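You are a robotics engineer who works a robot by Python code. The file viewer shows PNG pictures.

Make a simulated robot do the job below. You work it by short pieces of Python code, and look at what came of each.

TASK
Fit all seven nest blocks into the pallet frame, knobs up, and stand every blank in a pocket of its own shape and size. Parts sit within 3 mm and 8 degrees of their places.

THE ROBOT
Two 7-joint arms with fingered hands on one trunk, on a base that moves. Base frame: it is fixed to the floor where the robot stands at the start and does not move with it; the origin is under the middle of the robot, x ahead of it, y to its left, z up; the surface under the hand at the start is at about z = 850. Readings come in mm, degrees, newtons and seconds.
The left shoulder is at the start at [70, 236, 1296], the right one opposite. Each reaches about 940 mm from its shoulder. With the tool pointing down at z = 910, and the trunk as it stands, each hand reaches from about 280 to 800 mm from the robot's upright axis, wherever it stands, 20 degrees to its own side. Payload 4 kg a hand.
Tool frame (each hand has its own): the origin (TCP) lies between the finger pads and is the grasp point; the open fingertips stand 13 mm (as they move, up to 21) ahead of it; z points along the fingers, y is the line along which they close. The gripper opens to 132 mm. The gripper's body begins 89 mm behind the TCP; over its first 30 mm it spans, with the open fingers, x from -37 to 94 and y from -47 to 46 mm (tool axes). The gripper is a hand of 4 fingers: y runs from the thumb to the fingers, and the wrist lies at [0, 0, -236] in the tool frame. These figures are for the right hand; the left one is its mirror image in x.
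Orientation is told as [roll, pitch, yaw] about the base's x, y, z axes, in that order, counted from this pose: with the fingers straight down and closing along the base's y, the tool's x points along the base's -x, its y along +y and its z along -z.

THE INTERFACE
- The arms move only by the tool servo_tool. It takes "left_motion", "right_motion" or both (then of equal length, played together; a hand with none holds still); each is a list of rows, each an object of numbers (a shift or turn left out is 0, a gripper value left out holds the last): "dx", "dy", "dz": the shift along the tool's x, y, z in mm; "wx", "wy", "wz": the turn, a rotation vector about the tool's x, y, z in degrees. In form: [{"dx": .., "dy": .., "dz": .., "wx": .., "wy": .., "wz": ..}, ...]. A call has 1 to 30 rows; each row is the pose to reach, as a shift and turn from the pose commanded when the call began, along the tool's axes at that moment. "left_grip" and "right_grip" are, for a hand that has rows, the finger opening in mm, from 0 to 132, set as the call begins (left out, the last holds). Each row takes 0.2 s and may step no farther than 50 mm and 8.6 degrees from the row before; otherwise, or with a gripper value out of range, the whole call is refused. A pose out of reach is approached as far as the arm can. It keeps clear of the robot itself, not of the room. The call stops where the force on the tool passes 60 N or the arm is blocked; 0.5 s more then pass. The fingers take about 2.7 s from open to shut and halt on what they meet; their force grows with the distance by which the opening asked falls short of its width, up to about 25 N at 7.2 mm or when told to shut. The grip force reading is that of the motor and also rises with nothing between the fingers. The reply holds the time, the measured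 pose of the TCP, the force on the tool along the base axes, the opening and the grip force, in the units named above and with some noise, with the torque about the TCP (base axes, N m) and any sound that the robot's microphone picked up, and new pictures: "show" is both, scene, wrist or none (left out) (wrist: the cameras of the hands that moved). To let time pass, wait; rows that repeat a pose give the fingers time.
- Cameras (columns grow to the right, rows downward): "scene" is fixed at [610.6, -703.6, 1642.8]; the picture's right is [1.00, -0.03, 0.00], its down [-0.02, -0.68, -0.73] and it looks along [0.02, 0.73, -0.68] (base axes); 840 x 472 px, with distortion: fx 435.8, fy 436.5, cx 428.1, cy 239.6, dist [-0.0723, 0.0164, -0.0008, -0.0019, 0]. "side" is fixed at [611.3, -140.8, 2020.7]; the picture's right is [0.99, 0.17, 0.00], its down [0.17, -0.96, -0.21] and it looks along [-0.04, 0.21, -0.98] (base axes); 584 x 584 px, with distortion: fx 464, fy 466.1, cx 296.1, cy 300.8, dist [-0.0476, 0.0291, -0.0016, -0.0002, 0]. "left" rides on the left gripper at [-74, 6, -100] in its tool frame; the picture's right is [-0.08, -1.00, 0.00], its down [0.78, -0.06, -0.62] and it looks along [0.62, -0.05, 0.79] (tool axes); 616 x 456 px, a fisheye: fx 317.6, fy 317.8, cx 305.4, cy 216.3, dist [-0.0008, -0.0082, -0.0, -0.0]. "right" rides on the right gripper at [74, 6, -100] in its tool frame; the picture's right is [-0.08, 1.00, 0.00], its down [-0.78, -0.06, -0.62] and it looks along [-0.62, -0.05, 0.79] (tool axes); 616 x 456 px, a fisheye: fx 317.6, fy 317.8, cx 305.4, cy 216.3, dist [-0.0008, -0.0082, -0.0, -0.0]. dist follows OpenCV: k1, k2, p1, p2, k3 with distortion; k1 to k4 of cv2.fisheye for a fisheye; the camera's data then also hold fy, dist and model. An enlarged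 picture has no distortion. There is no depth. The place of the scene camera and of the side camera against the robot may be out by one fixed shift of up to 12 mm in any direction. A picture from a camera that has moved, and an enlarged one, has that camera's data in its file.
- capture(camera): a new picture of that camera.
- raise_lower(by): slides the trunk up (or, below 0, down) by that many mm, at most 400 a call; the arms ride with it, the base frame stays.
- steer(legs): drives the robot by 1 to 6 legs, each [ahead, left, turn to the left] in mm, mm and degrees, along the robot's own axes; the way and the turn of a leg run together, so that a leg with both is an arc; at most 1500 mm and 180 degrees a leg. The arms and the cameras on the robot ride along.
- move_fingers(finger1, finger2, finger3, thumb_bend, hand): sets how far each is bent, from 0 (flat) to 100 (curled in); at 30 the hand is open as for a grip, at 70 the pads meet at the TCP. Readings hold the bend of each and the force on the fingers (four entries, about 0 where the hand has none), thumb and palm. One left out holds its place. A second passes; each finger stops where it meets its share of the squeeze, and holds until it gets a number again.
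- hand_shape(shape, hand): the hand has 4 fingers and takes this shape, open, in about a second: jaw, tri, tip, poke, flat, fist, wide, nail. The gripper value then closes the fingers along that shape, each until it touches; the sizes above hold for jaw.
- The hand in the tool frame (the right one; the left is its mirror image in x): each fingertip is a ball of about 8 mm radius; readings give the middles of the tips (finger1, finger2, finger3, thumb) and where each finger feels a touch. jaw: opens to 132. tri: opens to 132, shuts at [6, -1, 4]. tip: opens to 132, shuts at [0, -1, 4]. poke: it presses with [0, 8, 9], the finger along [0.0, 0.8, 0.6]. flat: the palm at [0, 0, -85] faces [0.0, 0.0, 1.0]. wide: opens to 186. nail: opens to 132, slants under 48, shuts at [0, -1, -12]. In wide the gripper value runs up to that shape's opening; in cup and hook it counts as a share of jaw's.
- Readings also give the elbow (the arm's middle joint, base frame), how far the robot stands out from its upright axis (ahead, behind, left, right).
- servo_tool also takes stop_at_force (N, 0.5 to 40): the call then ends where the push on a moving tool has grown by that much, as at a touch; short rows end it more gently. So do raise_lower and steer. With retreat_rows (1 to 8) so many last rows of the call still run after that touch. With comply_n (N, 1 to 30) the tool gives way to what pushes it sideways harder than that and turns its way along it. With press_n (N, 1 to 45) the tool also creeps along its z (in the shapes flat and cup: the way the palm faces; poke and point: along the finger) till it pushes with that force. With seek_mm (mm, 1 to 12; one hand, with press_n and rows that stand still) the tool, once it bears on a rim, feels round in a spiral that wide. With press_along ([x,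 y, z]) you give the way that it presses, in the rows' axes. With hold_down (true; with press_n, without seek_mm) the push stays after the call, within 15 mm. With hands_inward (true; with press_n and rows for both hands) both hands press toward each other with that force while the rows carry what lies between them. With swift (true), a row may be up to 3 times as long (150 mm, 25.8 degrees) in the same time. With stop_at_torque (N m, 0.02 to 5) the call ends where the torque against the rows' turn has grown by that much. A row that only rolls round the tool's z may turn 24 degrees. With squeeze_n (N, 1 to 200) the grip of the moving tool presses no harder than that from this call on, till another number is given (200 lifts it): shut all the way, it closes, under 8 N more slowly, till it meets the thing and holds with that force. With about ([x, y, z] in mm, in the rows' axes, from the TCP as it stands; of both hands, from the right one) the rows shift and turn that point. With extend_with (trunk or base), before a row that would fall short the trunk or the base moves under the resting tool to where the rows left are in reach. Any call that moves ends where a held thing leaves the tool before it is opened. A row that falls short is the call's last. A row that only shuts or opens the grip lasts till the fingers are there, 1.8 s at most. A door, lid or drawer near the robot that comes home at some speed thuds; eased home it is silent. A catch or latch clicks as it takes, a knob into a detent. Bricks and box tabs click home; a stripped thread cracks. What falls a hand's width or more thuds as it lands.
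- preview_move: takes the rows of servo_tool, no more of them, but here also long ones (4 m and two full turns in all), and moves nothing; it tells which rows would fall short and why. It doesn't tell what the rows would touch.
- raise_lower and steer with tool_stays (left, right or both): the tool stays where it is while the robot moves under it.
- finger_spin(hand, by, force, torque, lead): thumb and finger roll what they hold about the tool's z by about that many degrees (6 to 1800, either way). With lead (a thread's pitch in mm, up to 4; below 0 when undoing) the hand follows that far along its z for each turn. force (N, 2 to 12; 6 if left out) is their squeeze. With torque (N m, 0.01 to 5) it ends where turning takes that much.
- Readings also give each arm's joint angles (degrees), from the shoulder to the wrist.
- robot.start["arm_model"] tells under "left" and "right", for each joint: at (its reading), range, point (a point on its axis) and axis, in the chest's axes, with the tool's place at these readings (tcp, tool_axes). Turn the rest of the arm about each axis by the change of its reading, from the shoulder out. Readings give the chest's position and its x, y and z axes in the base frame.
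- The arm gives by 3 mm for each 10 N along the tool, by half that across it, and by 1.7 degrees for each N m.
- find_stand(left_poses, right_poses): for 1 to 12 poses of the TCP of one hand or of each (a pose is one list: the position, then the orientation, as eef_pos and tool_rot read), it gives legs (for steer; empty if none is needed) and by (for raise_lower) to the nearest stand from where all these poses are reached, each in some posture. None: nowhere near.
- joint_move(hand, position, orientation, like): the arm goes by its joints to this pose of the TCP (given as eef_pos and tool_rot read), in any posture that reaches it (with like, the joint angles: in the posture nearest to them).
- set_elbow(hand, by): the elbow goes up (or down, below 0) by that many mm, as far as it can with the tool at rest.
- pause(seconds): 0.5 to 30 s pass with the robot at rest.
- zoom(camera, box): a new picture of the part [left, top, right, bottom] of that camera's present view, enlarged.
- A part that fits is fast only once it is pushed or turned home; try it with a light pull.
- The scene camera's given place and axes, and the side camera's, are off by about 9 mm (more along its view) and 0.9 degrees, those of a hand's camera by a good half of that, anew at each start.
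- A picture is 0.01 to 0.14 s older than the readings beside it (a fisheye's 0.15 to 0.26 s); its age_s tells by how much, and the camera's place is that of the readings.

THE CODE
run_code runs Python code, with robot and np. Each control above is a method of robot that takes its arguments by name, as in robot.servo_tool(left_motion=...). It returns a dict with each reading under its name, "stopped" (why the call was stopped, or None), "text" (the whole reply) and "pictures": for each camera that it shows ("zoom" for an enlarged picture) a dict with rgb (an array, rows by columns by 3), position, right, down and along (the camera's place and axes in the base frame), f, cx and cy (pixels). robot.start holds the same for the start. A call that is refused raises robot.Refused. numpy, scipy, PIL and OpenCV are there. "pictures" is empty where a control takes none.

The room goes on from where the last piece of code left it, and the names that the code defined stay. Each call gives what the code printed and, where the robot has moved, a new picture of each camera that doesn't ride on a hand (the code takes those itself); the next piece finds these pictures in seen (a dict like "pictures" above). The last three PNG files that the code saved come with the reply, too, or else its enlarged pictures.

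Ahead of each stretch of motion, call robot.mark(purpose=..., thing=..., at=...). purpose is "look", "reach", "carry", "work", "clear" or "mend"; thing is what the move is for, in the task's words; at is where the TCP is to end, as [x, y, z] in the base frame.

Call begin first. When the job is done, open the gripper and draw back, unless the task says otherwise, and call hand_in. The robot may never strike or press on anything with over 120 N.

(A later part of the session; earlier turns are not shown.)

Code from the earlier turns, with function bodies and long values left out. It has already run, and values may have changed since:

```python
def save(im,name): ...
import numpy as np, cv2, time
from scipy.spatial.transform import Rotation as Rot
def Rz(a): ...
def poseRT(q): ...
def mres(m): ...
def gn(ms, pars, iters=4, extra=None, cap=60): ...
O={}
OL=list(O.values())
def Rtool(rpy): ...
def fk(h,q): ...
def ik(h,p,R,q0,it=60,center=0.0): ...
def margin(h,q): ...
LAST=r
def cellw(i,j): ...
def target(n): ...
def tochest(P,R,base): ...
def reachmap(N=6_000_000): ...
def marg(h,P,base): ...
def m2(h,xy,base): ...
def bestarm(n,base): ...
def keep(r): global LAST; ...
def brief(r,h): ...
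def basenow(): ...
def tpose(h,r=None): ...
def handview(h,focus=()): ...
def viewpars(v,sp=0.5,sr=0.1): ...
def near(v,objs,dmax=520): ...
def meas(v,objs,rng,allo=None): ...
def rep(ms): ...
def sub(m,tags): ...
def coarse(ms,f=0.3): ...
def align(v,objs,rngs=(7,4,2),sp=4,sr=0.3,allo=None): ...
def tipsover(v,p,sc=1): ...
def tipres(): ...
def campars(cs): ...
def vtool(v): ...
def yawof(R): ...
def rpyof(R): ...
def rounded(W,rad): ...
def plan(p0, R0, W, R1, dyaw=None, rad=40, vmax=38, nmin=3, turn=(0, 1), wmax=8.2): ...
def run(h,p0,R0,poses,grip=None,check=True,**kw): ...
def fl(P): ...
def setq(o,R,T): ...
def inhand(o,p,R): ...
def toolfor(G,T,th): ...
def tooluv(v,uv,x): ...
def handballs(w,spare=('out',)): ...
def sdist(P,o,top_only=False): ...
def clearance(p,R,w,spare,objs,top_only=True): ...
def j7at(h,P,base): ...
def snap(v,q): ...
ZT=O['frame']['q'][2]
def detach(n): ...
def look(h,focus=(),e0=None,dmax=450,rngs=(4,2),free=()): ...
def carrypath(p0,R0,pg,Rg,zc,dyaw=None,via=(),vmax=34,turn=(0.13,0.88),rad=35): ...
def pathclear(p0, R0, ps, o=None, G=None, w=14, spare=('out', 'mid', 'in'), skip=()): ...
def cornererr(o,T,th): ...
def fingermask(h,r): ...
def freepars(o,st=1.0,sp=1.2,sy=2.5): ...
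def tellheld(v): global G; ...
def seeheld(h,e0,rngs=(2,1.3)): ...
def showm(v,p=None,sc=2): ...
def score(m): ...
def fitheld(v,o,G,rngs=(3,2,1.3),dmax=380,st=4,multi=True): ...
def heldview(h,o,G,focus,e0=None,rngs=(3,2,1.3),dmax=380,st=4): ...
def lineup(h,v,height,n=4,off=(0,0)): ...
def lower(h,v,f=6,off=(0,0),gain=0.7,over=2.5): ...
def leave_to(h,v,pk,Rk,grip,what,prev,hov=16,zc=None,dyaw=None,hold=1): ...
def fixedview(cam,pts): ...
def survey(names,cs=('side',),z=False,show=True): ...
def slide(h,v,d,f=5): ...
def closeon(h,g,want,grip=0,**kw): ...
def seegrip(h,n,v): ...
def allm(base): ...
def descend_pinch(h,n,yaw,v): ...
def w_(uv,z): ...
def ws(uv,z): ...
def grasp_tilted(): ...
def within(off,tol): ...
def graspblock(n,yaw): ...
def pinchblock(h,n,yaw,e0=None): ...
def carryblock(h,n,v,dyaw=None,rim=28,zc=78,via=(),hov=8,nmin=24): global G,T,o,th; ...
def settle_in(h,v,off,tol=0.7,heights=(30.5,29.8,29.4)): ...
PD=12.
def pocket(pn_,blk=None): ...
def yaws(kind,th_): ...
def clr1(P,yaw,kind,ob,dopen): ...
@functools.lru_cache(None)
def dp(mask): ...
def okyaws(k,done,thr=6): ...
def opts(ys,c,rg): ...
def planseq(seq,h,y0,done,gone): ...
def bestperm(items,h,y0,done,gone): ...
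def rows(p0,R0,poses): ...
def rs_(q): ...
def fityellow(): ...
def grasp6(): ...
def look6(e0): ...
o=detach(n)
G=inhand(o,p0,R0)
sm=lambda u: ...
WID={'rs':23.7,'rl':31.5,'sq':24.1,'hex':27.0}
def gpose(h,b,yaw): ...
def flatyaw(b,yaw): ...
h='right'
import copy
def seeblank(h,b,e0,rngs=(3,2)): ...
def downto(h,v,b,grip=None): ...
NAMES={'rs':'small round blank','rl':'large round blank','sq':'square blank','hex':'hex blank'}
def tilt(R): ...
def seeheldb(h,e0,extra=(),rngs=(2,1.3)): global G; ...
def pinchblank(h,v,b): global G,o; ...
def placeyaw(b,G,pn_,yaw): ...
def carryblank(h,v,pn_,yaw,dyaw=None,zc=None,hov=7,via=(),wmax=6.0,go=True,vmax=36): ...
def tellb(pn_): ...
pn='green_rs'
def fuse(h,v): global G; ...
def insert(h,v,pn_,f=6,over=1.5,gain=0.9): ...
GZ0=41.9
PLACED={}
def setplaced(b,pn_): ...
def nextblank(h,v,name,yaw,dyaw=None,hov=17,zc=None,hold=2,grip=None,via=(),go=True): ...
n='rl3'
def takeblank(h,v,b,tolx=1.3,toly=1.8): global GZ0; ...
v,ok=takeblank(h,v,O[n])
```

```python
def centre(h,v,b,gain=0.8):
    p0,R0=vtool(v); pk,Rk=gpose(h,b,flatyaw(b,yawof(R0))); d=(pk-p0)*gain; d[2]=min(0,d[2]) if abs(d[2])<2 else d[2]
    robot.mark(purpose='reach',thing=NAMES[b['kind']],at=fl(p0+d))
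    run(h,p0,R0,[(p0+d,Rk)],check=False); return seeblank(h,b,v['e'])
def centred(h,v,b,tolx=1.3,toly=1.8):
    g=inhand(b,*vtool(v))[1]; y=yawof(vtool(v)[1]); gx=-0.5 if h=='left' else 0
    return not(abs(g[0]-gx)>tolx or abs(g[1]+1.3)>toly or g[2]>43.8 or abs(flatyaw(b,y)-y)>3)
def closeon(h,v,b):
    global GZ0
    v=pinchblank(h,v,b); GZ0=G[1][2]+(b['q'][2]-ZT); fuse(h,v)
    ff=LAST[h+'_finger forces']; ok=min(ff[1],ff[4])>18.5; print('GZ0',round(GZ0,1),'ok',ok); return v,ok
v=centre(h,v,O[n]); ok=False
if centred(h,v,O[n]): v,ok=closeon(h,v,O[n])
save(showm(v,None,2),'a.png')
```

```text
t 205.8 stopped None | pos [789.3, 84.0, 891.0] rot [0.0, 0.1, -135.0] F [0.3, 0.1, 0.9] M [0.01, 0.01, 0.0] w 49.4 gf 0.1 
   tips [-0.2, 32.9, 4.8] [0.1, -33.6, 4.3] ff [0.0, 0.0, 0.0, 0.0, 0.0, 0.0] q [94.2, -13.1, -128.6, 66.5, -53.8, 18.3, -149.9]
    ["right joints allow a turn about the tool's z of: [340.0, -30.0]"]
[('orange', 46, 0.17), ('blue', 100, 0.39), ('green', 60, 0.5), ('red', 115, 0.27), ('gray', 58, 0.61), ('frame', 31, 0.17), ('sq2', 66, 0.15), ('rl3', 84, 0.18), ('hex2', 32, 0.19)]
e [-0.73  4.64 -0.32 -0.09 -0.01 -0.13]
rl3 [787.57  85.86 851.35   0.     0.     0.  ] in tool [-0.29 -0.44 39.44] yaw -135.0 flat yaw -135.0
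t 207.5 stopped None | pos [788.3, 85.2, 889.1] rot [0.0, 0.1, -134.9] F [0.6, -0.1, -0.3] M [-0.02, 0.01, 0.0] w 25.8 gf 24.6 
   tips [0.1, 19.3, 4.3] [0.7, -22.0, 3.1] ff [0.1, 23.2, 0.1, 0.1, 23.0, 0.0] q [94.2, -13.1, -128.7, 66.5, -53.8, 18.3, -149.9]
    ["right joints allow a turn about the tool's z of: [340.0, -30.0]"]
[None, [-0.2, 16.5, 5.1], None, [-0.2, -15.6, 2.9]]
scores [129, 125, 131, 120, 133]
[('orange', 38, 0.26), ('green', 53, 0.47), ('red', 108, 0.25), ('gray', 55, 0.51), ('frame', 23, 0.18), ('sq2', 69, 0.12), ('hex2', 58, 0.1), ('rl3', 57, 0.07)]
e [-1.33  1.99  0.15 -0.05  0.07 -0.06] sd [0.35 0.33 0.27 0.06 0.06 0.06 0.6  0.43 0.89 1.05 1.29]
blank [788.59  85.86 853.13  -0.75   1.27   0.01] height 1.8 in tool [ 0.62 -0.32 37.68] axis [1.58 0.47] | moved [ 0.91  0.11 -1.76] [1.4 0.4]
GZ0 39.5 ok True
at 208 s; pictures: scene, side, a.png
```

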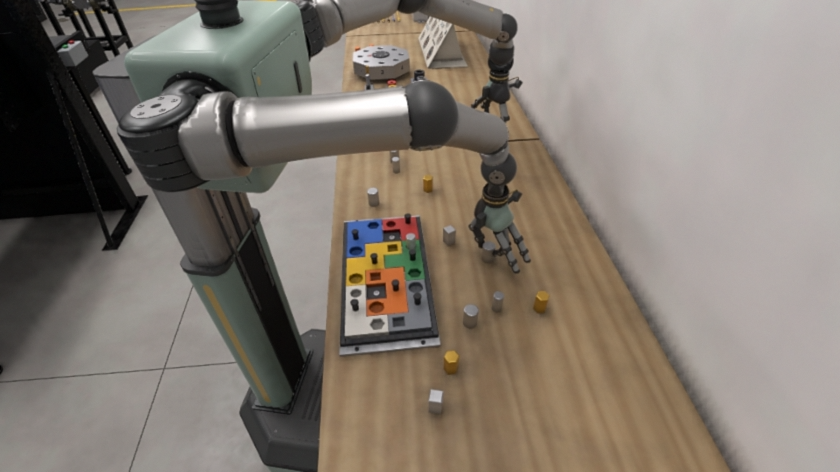

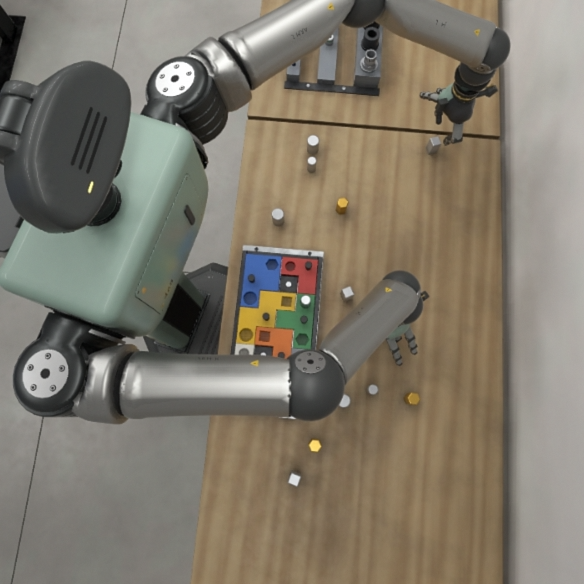

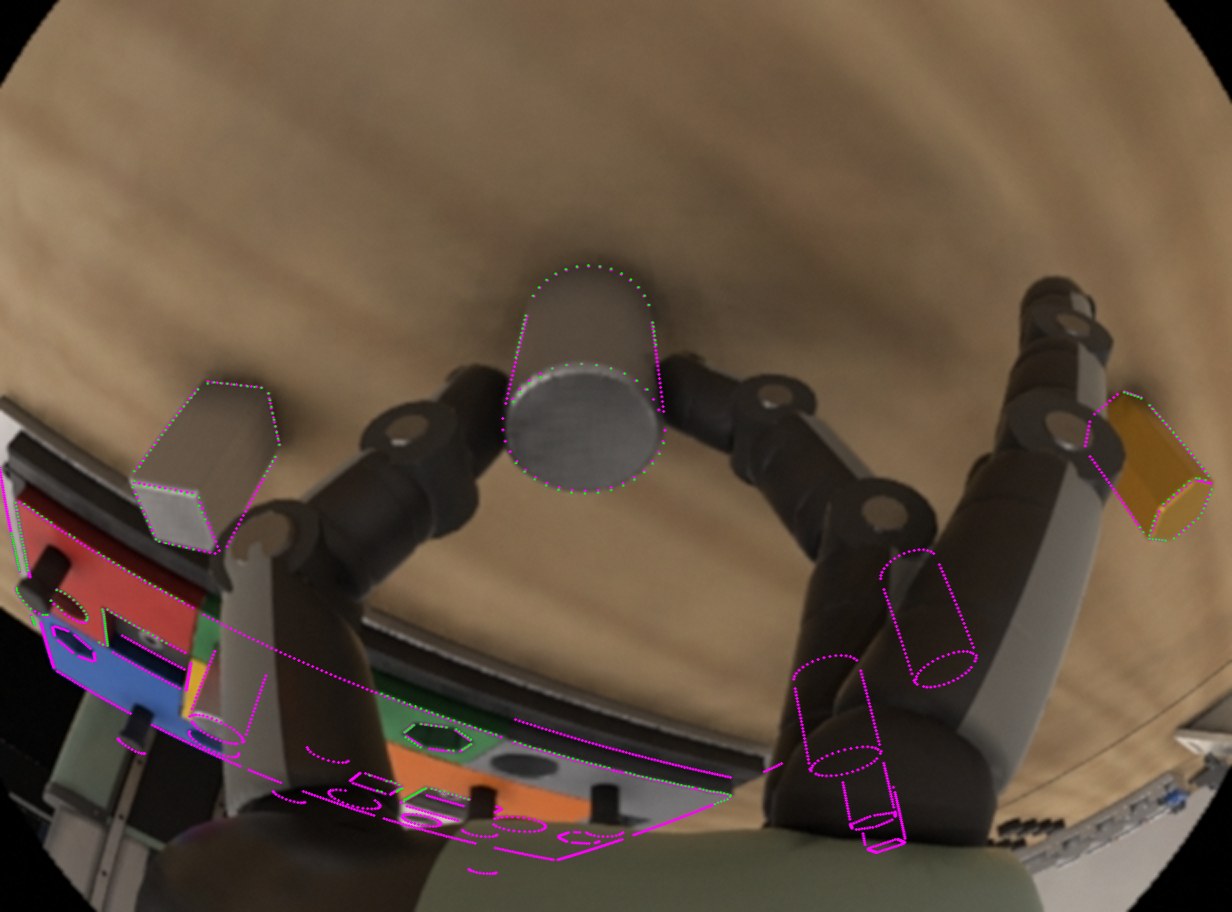

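```python
def placecheck(pn_,yaw):
    Tp,tp=pocket(pn_); y=placeyaw(o,G,pn_,yaw); Rg=Rtool([0,0,y]); pg=Tp-Rg@G[1]; oth=[a for a in OL if a is not o]
    c=[clearance(pg,Rg,WID[o['kind']]+dw,('in','mid','out'),oth) for dw in (-2,12,18)]; print('at place',np.round(pg,1),round(y,1),c); return min(a[0] for a in c)
pn='gray_rl'
assert placecheck(pn,225)>4
v=carryblank(h,v,pn,225); fuse(h,v); tellb(pn)
save(showm(v,None,2),'a.png')
```

```text
at place [603.9 -25.6 906.5] 225 [(12.7, 'gray'), (12.1, 'gray'), (12.1, 'gray')]
13 rows, yaw 225 {'held': (6.5, 'gray', 13), 'hand': (20.4, 'gray', 13)} {'held': (36.5, 'gray', 8), 'hand': (59.6, 'gray', 8)}
t 210.5 stopped None | pos [605.3, -25.6, 927.5] rot [-0.3, -0.1, -135.0] F [0.2, -0.3, -3.2] M [0.01, 0.0, 0.01] w 25.8 gf 25.0 
   tips [0.1, 19.3, 4.3] [0.7, -22.0, 3.1] ff [0.0, 23.0, 0.0, 0.0, 23.1, 0.0] q [102.1, 12.6, -124.4, 120.4, -56.5, -4.8, -131.4]
    ["right joints allow a turn about the tool's z of: [310.0, -40.0]"]
scores [131, 129, 130, 123, 123]
[('white', 137, 0.09), ('yellow', 96, 0.14), ('orange', 66, 0.25), ('blue', 71, 0.13), ('green', 113, 0.07), ('gray', 52, 0.1), ('frame', 81, 0.25), ('rs2', 15, 0.37), ('rl4', 47, 0.27), ('rs3', 45, 0.2), ('rl3', 56, 0.04)]
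e [-1.44  3.82  2.59 -0.01 -0.   -0.02] sd [0.15 0.24 0.17 0.04 0.05 0.04 0.59 0.41 0.93 1.14 1.32]
blank [604.02 -24.32 891.6    0.55   0.77   0.04] height 40.3 in tool [ 0.95 -0.36 38.28] axis [0.07 0.73] | moved [ 1.08  0.03 -0.82] [-1.51  0.27]
to pocket: dx dy [0.08 0.75] above floor 23.3 lean [ 0.77 -0.55] turn 0
at 211 s; pictures: scene, side, a.png
```

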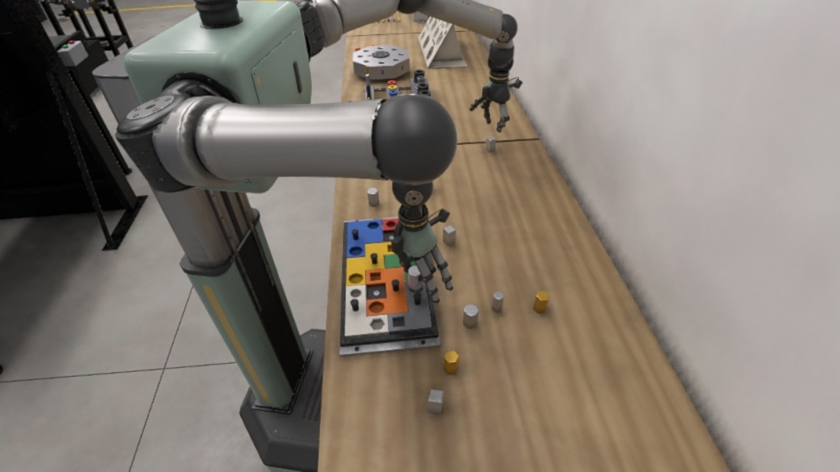

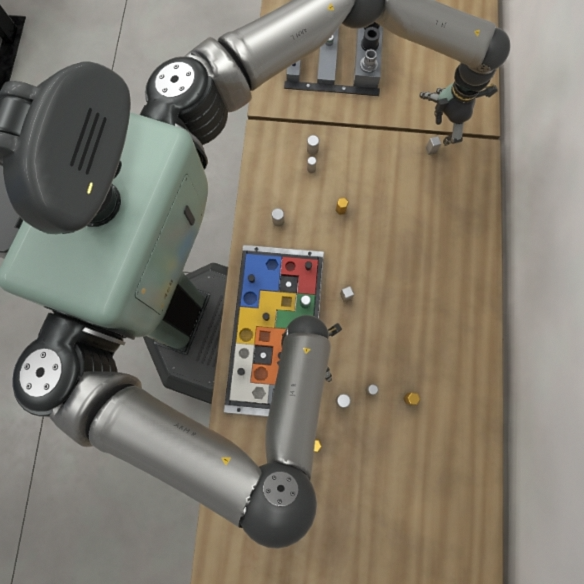

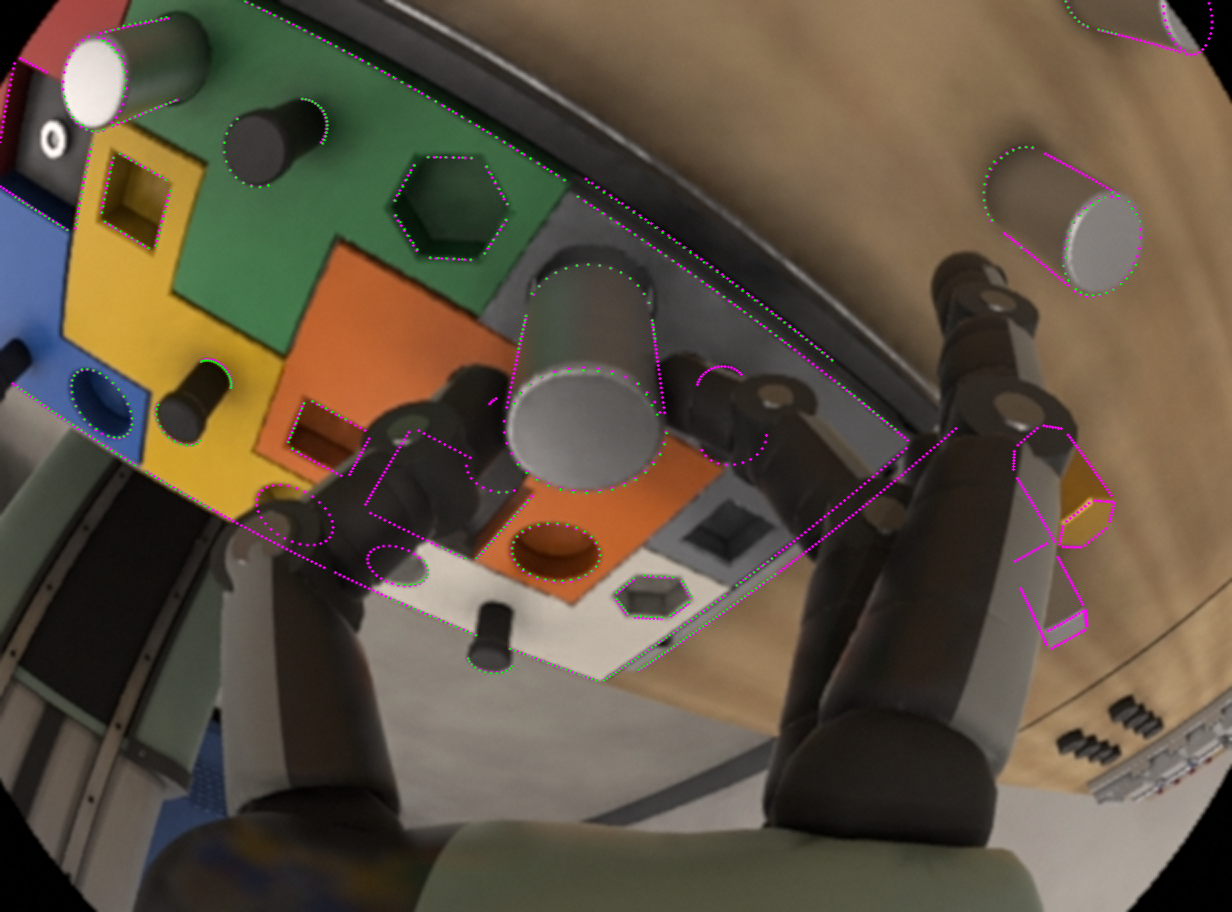

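```python
v=seeheldb(h,v['e']); fuse(h,v); tellb(pn)
g2=copy.deepcopy(O['gray']); g2['pk_ok']=True
m=meas(v,[g2],1.5); print([(len(a['w']),np.round(np.median(mres(a)),2)) for a in m])
gn(m,[([g2['q']],i,g2['q'][i],2,lambda m:True) for i in (0,1,5)],3,cap=200); print(g2['q']-O['gray']['q'],[(len(a['w']),np.round(np.median(np.abs(mres(a))),2)) for a in m])
O['gray']['pk_ok']=True
ims=[]
for pp in v['pics'][1:]:
    ims.append(showm(v,pp,1))
print([i.shape for i in ims])
ims=ims+[np.zeros_like(ims[0])]*(8-len(ims))
save(np.vstack([np.hstack(ims[:3]),np.hstack(ims[3:6])]),'a.png'); save(ims[6],'b.png')
O['gray']['pk_ok']=False
```

```text
scores [126, 125, 126, 123, 126]
[('white', 137, 0.09), ('yellow', 96, 0.13), ('orange', 66, 0.25), ('blue', 72, 0.12), ('green', 113, 0.07), ('gray', 52, 0.1), ('frame', 81, 0.25), ('rs2', 15, 0.36), ('rl4', 46, 0.28), ('rs3', 44, 0.2), ('rl3', 57, 0.12)]
e [-1.43  3.81  2.6  -0.01 -0.   -0.02] sd [0.15 0.24 0.17 0.04 0.05 0.04 0.6  0.42 0.88 1.09 1.25]
blank [604.03 -24.24 891.15   1.24   0.11  -0.  ] height 39.8 in tool [ 1.01 -0.41 38.74] axis [-0.88  0.75] | moved [ 0.57 -0.01 -0.49] [-0.95  0.02]
to pocket: dx dy [0.24 0.96] above floor 23.2 lean [ 0.11 -1.24] turn 0
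[]
[0. 0. 0. 0. 0. 0.] []
[(616, 616, 3), (616, 616, 3), (616, 616, 3), (616, 616, 3), (616, 616, 3), (616, 616, 3), (616, 616, 3)]
at 211 s; pictures: a.png, b.png
```

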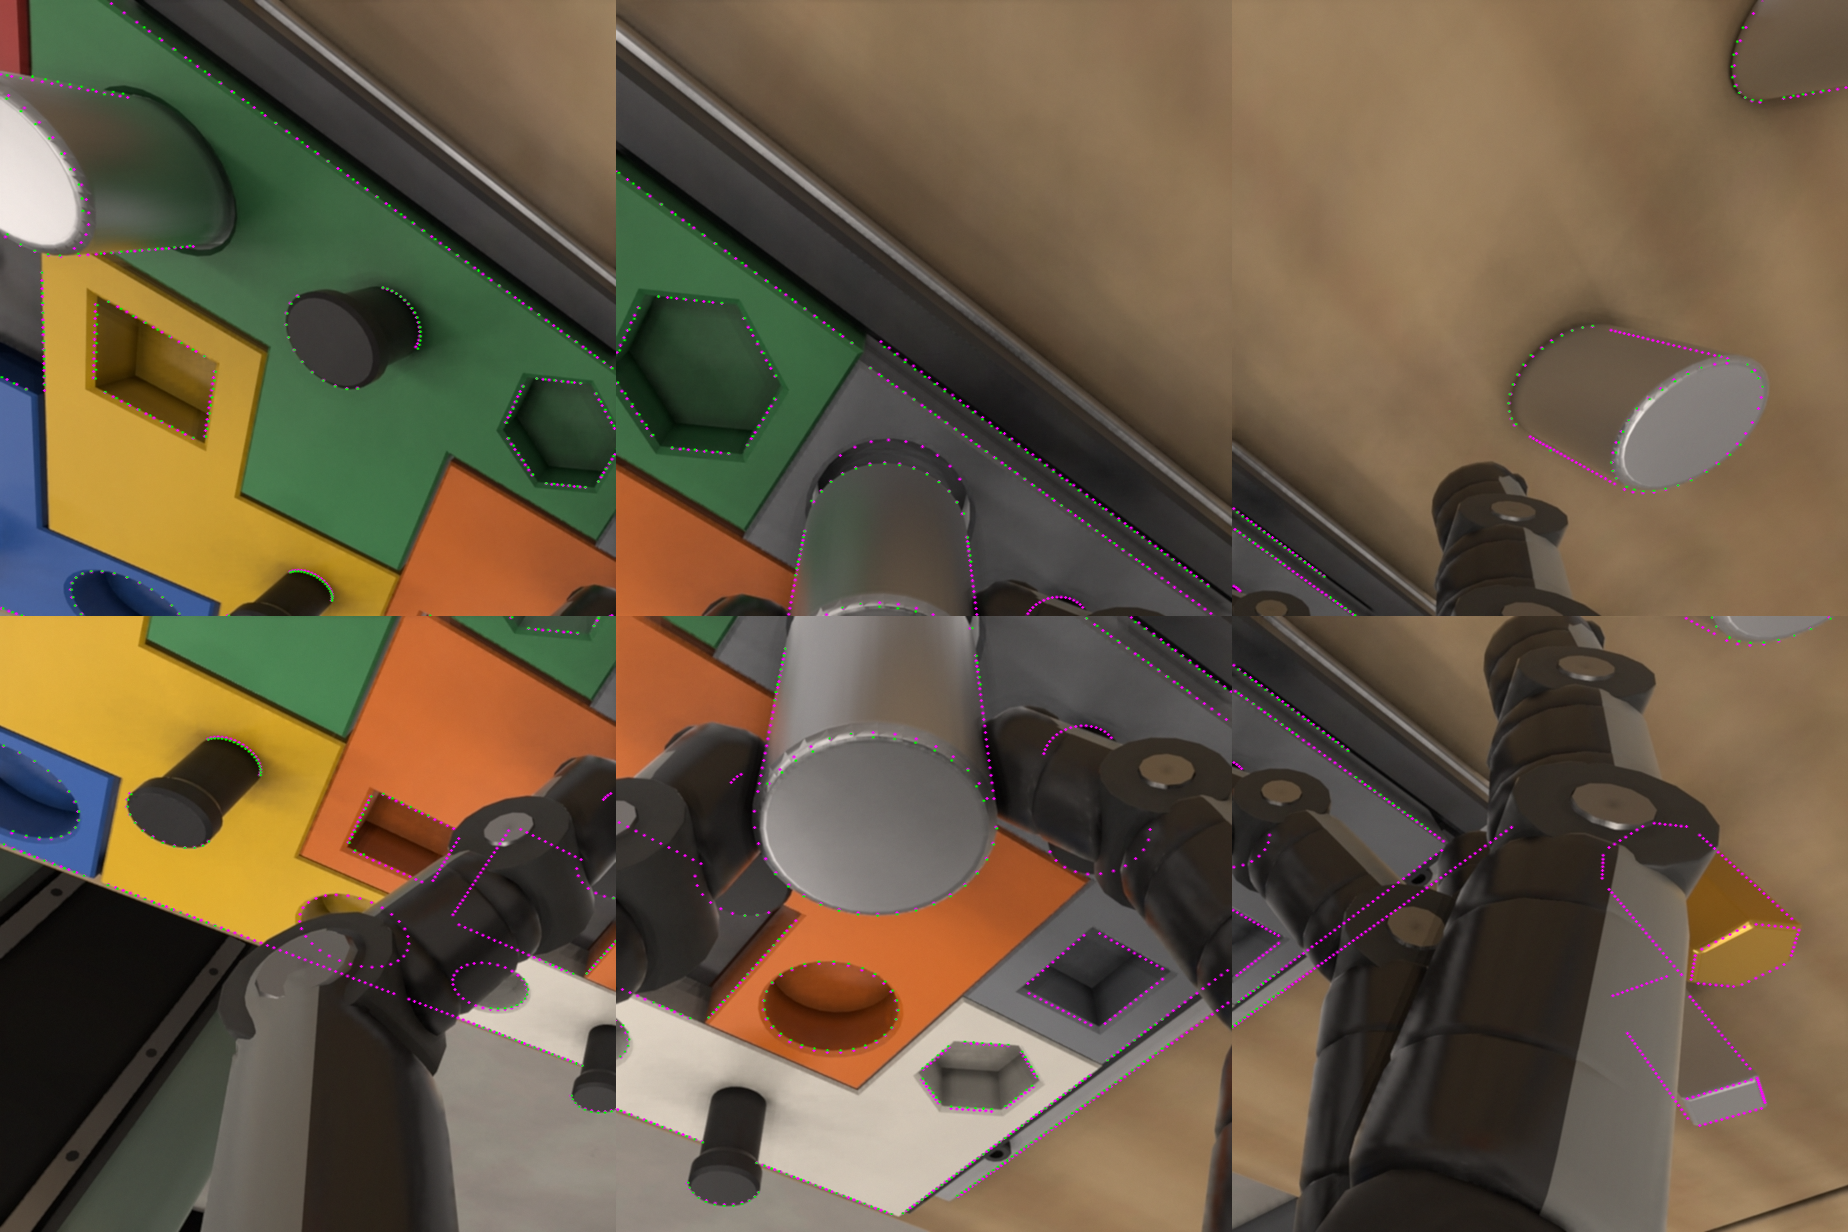

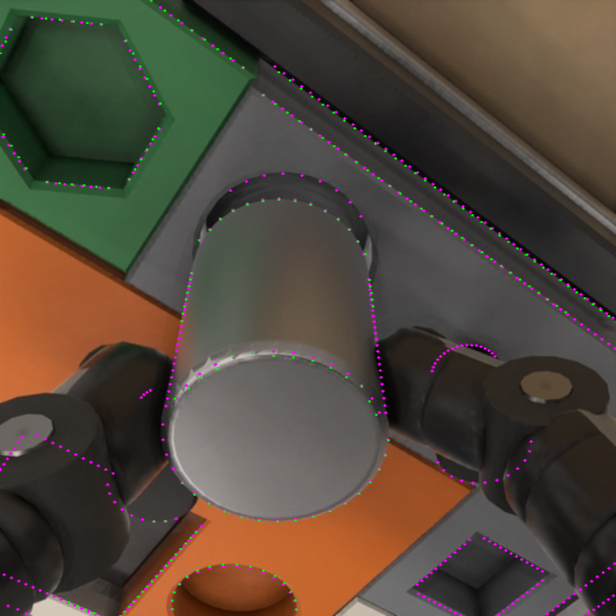

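```python
v=insert(h,v,pn,gain=0.7)
save(showm(v,None,2),'a.png')
```

```text
to pocket: dx dy [0.19 0.92] above floor 23.1 lean [ 0.11 -1.24] turn 0
t 212.6 stopped stopped in row 7 (right hand): the force on the tool changed by as much as was asked; the commanded pose now lies on the row's line, as far along as the tool got | pos [603.8, -26.4, 905.9] rot [-0.2, -0.1, -135.0] F [0.3, -0.8, -2.6] M [-0.03, 0.0, -0.02] w 25.8 gf 24.5 
   tips [0.1, 19.3, 4.3] [0.7, -22.0, 3.1] ff [0.0, 24.8, 0.0, 0.0, 24.1, 0.0] q [100.5, 11.4, -126.6, 118.9, -54.6, -6.6, -132.2]
    ["right joints allow a turn about the tool's z of: [310.0, -50.0]", "stopped in row 7 (right hand): the force on the tool changed by as much as was asked; the commanded pose now lies on the row's line, as far along as the tool got"]
scores [83, 80, 70, 88, 71]
[('white', 162, 0.24), ('yellow', 96, 0.21), ('orange', 66, 0.21), ('blue', 47, 0.16), ('green', 112, 0.14), ('gray', 37, 0.08), ('frame', 38, 0.31), ('rl4', 61, 0.53), ('rs3', 15, 0.19), ('hex3', 16, 0.14), ('rl3', 38, 0.08)]
e [-0.93  4.58  0.57 -0.01  0.02  0.06] sd [0.15 0.23 0.21 0.05 0.05 0.04 1.05 0.66 0.92 1.35 1.73]
blank [604.98 -23.86 868.41   2.17  -2.27  -0.08] height 17.1 in tool [ 2.41  0.27 38.4 ] axis [-3.19 -0.12] | moved [ 1.76  0.72 -1.03] [-2.31 -0.87]
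to pocket: dx dy [1.09 1.25] above floor 0.2 lean [-2.27 -2.17] turn 0
at 213 s; pictures: scene, side, a.png
```

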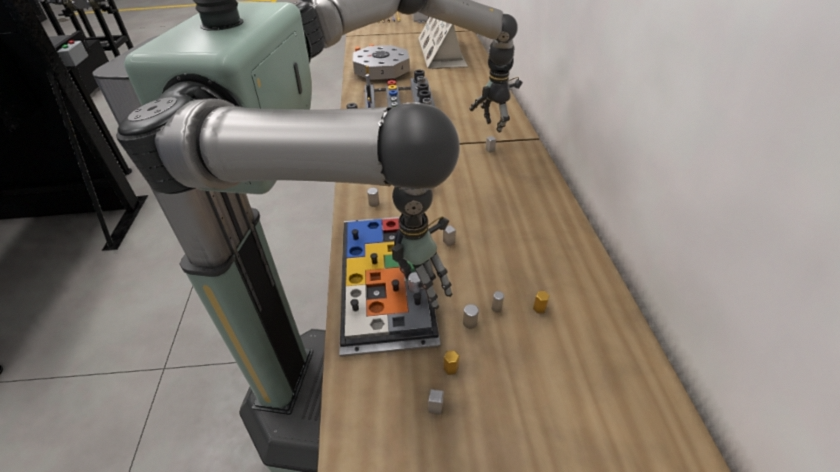

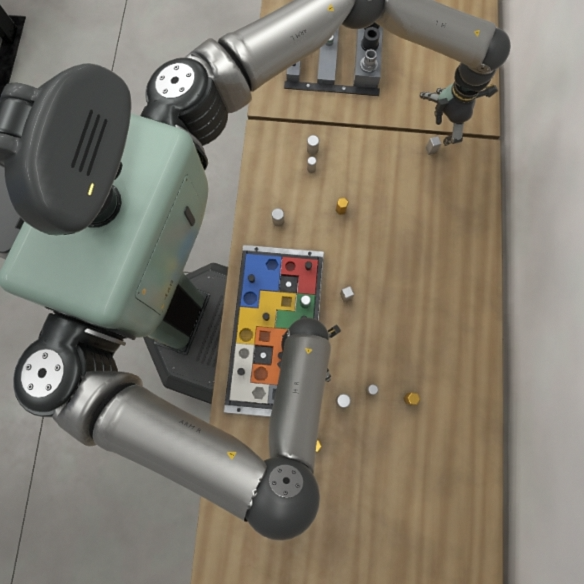

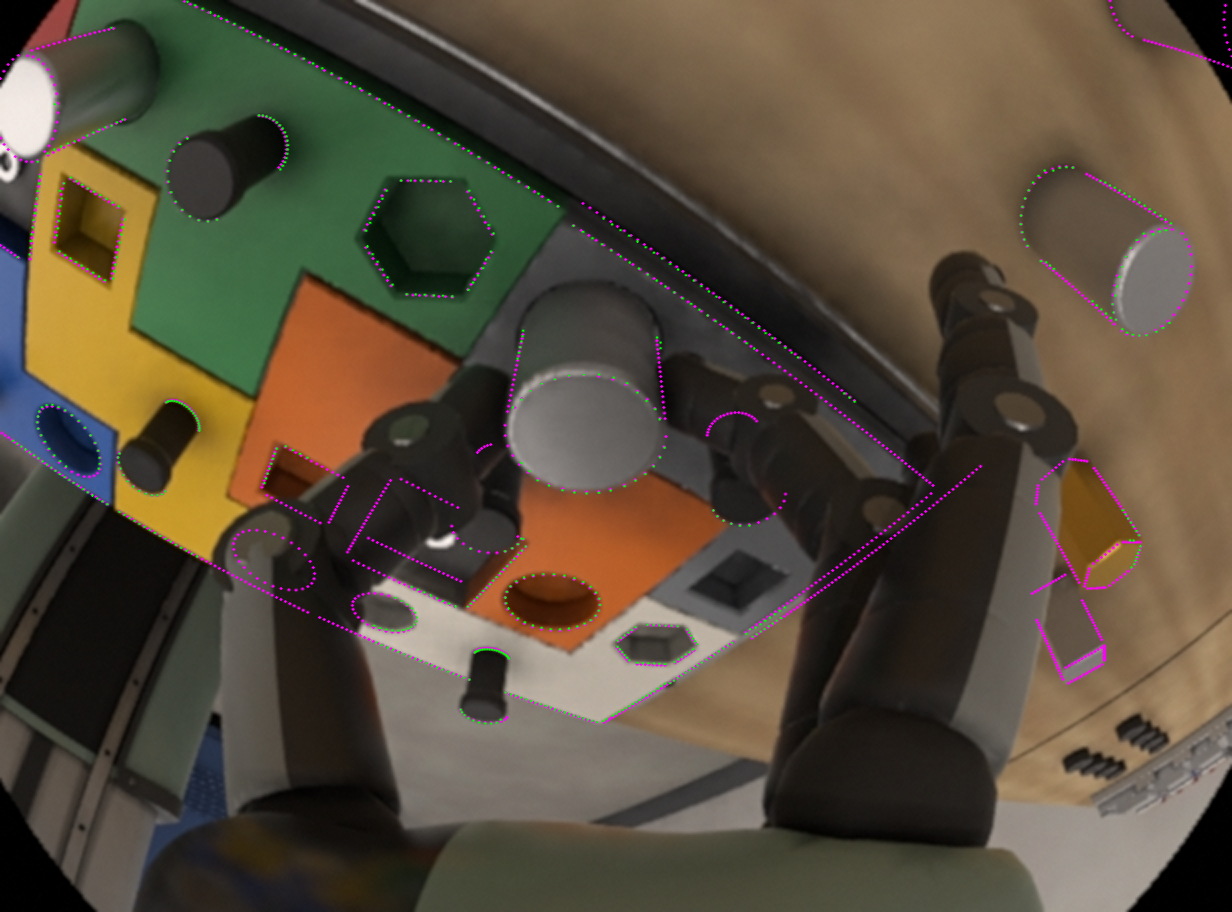

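```python
def downto(h,v,b,grip=None,gain=0.7):
    p0,R0=vtool(v); pk,Rk=gpose(h,b,flatyaw(b,yawof(R0))); d=pk-p0; xy=p0[:2]+d[:2]*gain
    ps=[(np.r_[xy,p0[2]+d[2]*f],Rk) for f in (0.25,0.7,1.0)]
    c=pathclear(p0,R0,ps,w=WID[b['kind']]+16,spare=('out','mid','in')); print(c); assert c['hand'][0]>2
    robot.mark(purpose='reach',thing=NAMES[b['kind']],at=fl(pk))
    run(h,p0,R0,ps,grip=grip,check=False); return seeblank(h,b,v['e'])
def takeblank(h,v,b):
    v=downto(h,v,b); tol=dict(tolx=1.4 if b['kind'][0]=='r' else 2.0,toly=2.0)
    if not centred(h,v,b,**tol): v=centre(h,v,b)
    if not centred(h,v,b,**tol): print('NOT CENTRED'); return v,False
    return closeon(h,v,b)
setplaced(o,pn)
n='sq3'; v=nextblank(h,v,n,168.3)
save(showm(v,None,2),'a.png')
```

```text
14 rows {'held': (99, None), 'hand': (4.4, 'rl3', 1)} (4.4, 'rl3')
t 217.0 stopped None | pos [639.1, -307.4, 909.9] rot [0.3, 0.1, 168.2] F [0.0, 1.0, 0.1] M [0.0, -0.02, 0.0] w 41.9 gf 0.1 
   tips [0.6, 29.3, 6.5] [0.0, -30.6, 4.1] ff [0.0, 0.1, 0.0, 0.0, 0.0, 0.1] q [95.5, 57.5, -120.8, 110.4, -64.3, -6.4, -126.7]
    ["right joints allow a turn about the tool's z of: [300.0, -50.0]"]
[('white', 29, 0.31), ('orange', 29, 0.18), ('green', 14, 0.35), ('gray', 72, 0.51), ('frame', 51, 0.18), ('rl3', 44, 0.36), ('hex3', 90, 0.14), ('sq3', 54, 0.06)]
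e [ 0.29  4.27 -0.03  0.06  0.03 -0.04]
sq3 [ 637.1  -303.5   851.35    0.      0.    -11.42] in tool [-0.44 -3.6  58.22] yaw 168.1 flat yaw 168.6
at 217 s; pictures: scene, side, a.png
```

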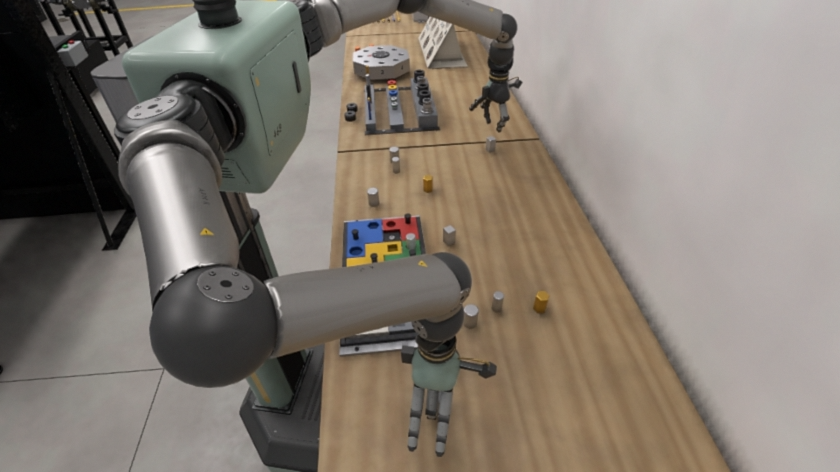

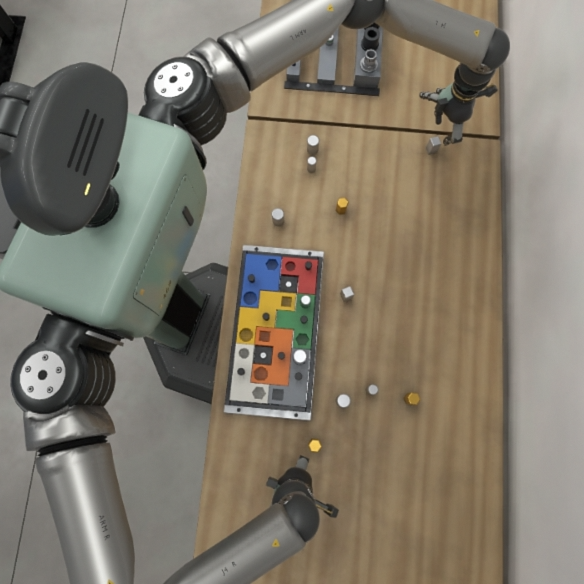

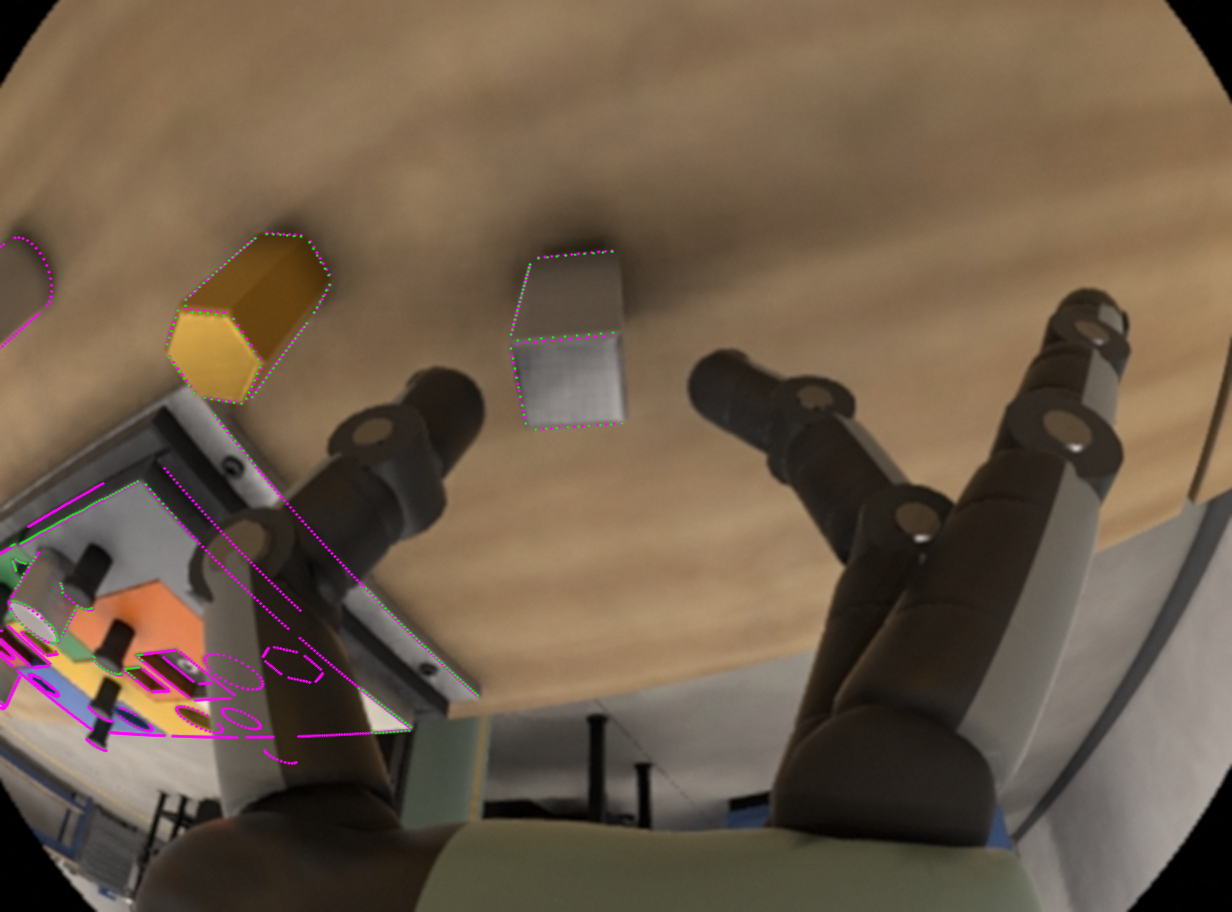

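```python
v,ok=takeblank(h,v,O[n])
pn='gray_sq'
if ok and placecheck(pn,184.9)>4:
    v=carryblank(h,v,pn,184.9,hov=6); fuse(h,v); tellb(pn)
save(showm(v,None,2),'a.png'); save(showm(v,v['pics'][-1],1),'b.png')
```

```text
{'held': (99, None), 'hand': (5.8, 'sq3', 2)}
t 218.2 stopped None | pos [637.4, -306.5, 893.5] rot [-0.2, -0.1, 168.8] F [-0.3, 0.8, 0.2] M [-0.01, 0.0, -0.02] w 41.9 gf 0.0 
   tips [0.6, 29.3, 6.5] [0.0, -30.6, 4.1] ff [0.0, 0.0, 0.1, 0.1, 0.0, 0.0] q [93.5, 57.0, -121.2, 108.9, -62.2, -7.0, -128.2]
    ["right joints allow a turn about the tool's z of: [300.0, -50.0]"]
[('white', 19, 0.23), ('orange', 48, 0.24), ('gray', 70, 0.52), ('frame', 48, 0.18), ('rl3', 29, 0.44), ('hex3', 90, 0.13), ('sq3', 52, 0.05)]
e [-0.06  4.    1.49  0.09  0.08 -0.03]
sq3 [ 636.85 -303.55  851.35    0.      0.    -11.43] in tool [ 0.09 -1.64 43.2 ] yaw 168.6 flat yaw 168.6
t 219.9 stopped None | pos [637.5, -306.5, 893.3] rot [-0.2, -0.1, 168.8] F [0.4, -0.3, 0.2] M [0.0, -0.06, -0.02] w 19.0 gf 24.8 
   tips [-0.6, 16.2, 4.2] [-0.7, -18.9, 2.7] ff [0.1, 23.9, 0.0, 0.0, 23.8, 0.0] q [93.5, 57.0, -121.2, 109.0, -62.2, -7.0, -128.2]
    ["right joints allow a turn about the tool's z of: [300.0, -50.0]"]
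[None, [0.2, 11.1, 4.9], None, [0.1, -12.9, 2.8]]
scores [199, 190, 199, 165, 197]
[('orange', 70, 0.27), ('gray', 75, 0.43), ('rl3', 25, 0.3), ('hex3', 89, 0.11), ('sq3', 67, 0.04)]
e [0.24 3.54 0.74 0.09 0.04 0.02] sd [0.25 0.47 0.49 0.08 0.09 0.07 0.6  0.6  0.76 0.55 1.19 0.88]
blank [ 637.54 -303.97  852.76    1.95   -0.16  -11.9 ] height 1.4 in tool [ 0.38 -1.82 40.9 ] axis [0.13 1.81] | moved [ 0.29 -0.18 -2.3 ] [0.26 1.94]
GZ0 42.3 ok True
at place [ 565.8 -122.7  909.4] 185.4 [(33.1, 'gray'), (30.7, 'gray'), (29.8, 'gray')]
12 rows, yaw 185.4 {'held': (5.5, 'gray', 12), 'hand': (29.8, 'hex3', 1)} {'held': (43.9, 'hex3', 4), 'hand': (46.0, 'hex3', 1)}
t 222.8 stopped None | pos [567.0, -122.2, 923.7] rot [0.0, -0.1, -174.6] F [0.5, 0.3, -1.0] M [0.0, 0.02, 0.03] w 19.0 gf 25.0 
   tips [-0.6, 16.2, 4.2] [-0.7, -18.9, 2.7] ff [0.0, 23.5, 0.0, 0.1, 23.6, 0.1] q [92.4, 35.7, -116.8, 130.0, -68.8, -14.5, -103.4]
    ["right joints allow a turn about the tool's z of: [270.0, -70.0]"]
scores [200, 199, 200, 196, 209]
[('white', 90, 0.07), ('yellow', 39, 0.3), ('orange', 91, 0.19), ('blue', 79, 0.33), ('green', 28, 0.25), ('gray', 61, 0.08), ('frame', 85, 0.09), ('rl3', 56, 0.26), ('hex3', 45, 0.05), ('sq3', 66, 0.04)]
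e [ 0.55  3.02 -1.1   0.11  0.03 -0.01] sd [0.16 0.17 0.19 0.05 0.06 0.03 0.63 0.3  0.63 0.38 1.21 1.1 ]
blank [ 566.91 -119.51  883.15    1.87    1.08    4.54] height 31.8 in tool [ 0.19 -2.   41.39] axis [0.87 1.98] | moved [ 0.39 -0.11 -0.63] [0.73 0.18]
to pocket: dx dy [1.08 1.29] above floor 15.1 lean [ 1.09 -1.87] turn -0.3
at 223 s; pictures: scene, side, a.png, b.png
```

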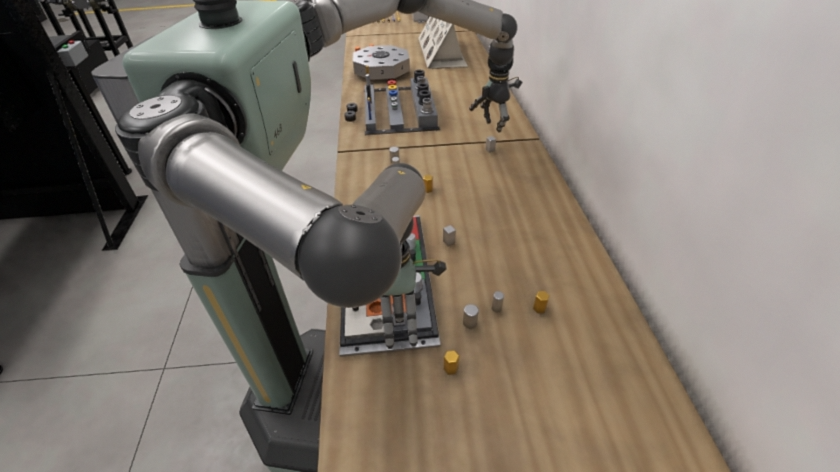

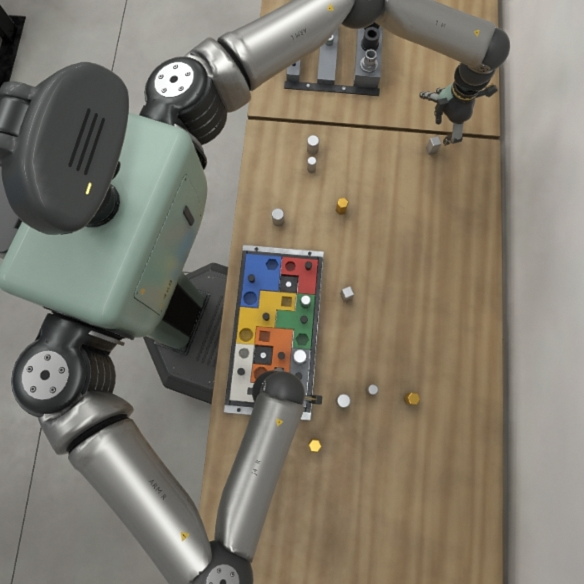

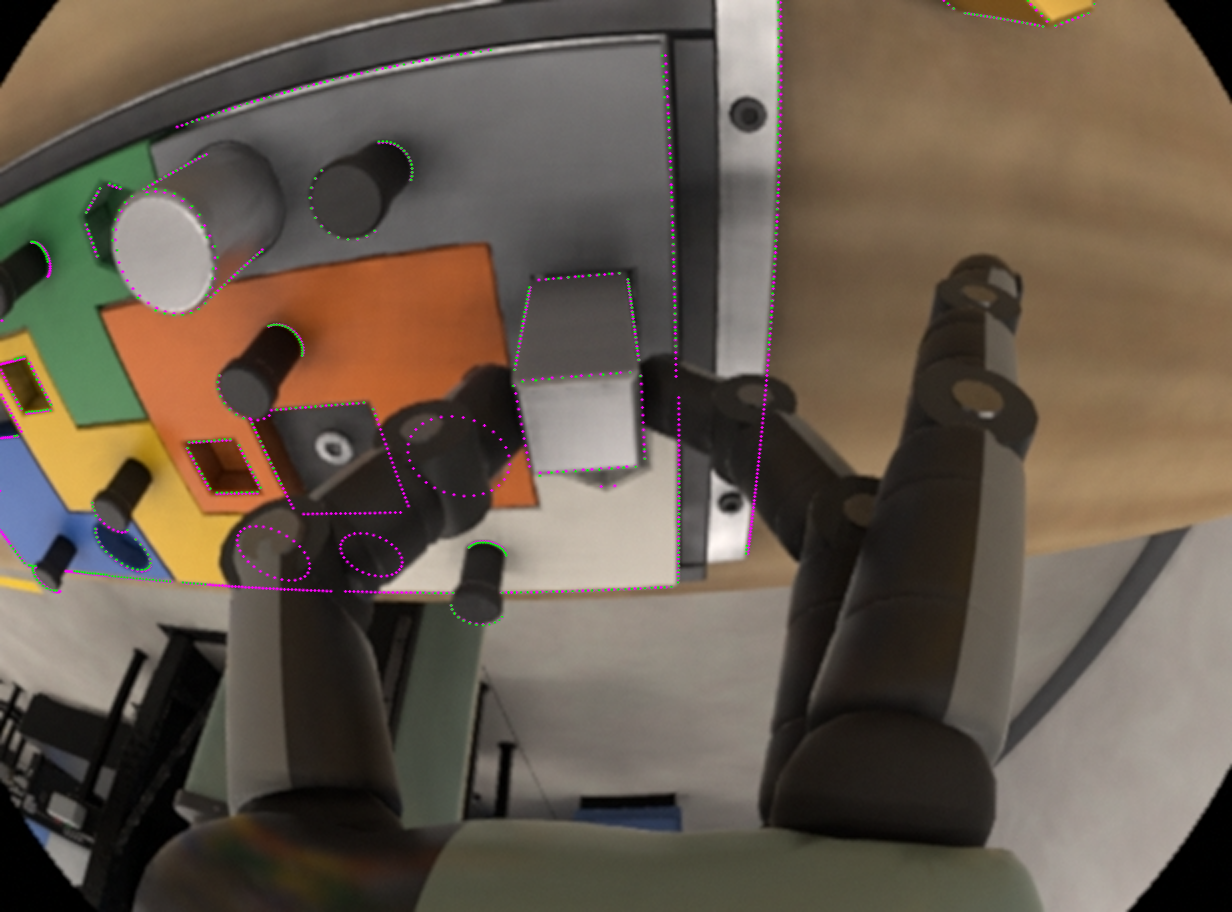

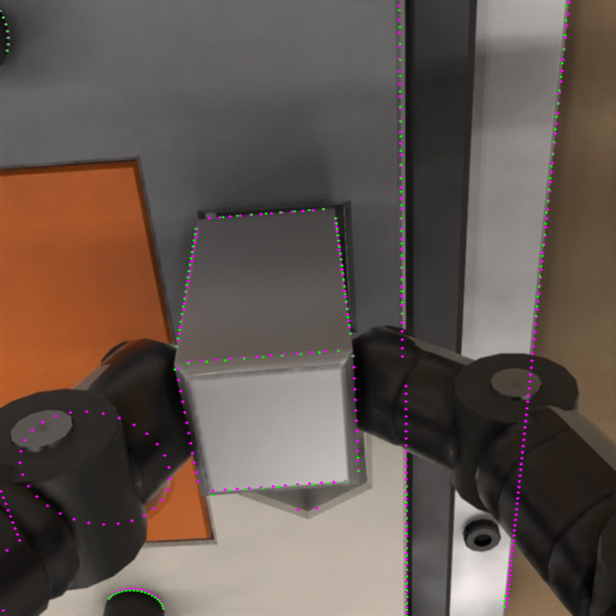

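```python
def insert(h,v,pn_,f=6,over=1.5,gain=0.8):
    fuse(h,v); d,dth=tellb(pn_); p0,R0=vtool(v)
    a=poseRT(o['q'])[0][:,2]; ay=a@R0[:,1]; ax=a@R0[:,0]     # lean along the pinch (well seen) and across it
    lean=R0[:,1]*ay*(0.8 if abs(ay)>0.015 else 0)+R0[:,0]*ax*(0.6 if abs(ax)>0.04 else 0)
    Rg=Rz(-dth)@Rot.from_rotvec(np.cross(lean,[0,0,1])).as_matrix()@R0
    bot=o['q'][:3]-np.r_[d[:2]*gain,0]; pg=bot-Rg@G[1]; n_=max(3,int(np.ceil((d[2]+over)/4.8)))
    first=min(1.5,max(0.3,d[2]-PD-2.5))
    ps=[(pg-[0,0,first],Rg)]+[(pg-[0,0,z],Rg) for z in np.linspace(0,d[2]+over,n_+1)[1:]]
    robot.mark(purpose='carry',thing=NAMES[o['kind']],at=fl(pg-[0,0,d[2]]))
    run(h,p0,R0,ps,check=False,stop_at_force=f); v=seeheldb(h,v['e']); fuse(h,v); tellb(pn_); return v
v=insert(h,v,pn)
save(showm(v,None,2),'a.png'); save(showm(v,v['pics'][-1],1),'b.png')
```

```text
to pocket: dx dy [1.01 1.3 ] above floor 14.9 lean [ 1.09 -1.87] turn -0.3
t 224.1 stopped None | pos [566.9, -123.2, 910.7] rot [1.6, 0.0, -174.2] F [0.1, -0.4, -0.4] M [-0.01, 0.02, 0.02] w 19.0 gf 25.0 
   tips [-0.6, 16.2, 4.2] [-0.7, -18.9, 2.7] ff [0.0, 24.2, 0.0, 0.1, 23.6, 0.0] q [90.8, 33.7, -117.9, 128.8, -69.1, -16.7, -102.9]
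    ["right joints allow a turn about the tool's z of: [270.0, -70.0]"]
scores [164, 161, 159, 155, 151]
[('white', 113, 0.05), ('yellow', 34, 0.26), ('orange', 83, 0.2), ('blue', 67, 0.27), ('green', 24, 0.49), ('gray', 57, 0.31), ('frame', 72, 0.21), ('rl3', 58, 0.2), ('hex3', 41, 0.08), ('sq3', 53, 0.08)]
e [-0.92  3.4   2.97  0.07 -0.01  0.06] sd [0.14 0.17 0.18 0.05 0.06 0.03 1.09 0.4  0.69 0.55 1.88 0.96]
blank [ 566.82 -120.79  871.73   -0.35   -0.29    5.38] height 20.4 in tool [ 1.26 -1.29 41.01] axis [-0.39  1.19] | moved [ 1.52  0.75 -1.25] [-1.26 -0.79]
to pocket: dx dy [ 0.84 -0.01] above floor 3.3 lean [-0.29  0.35] turn 0.6
at 224 s; pictures: scene, side, a.png, b.png
```

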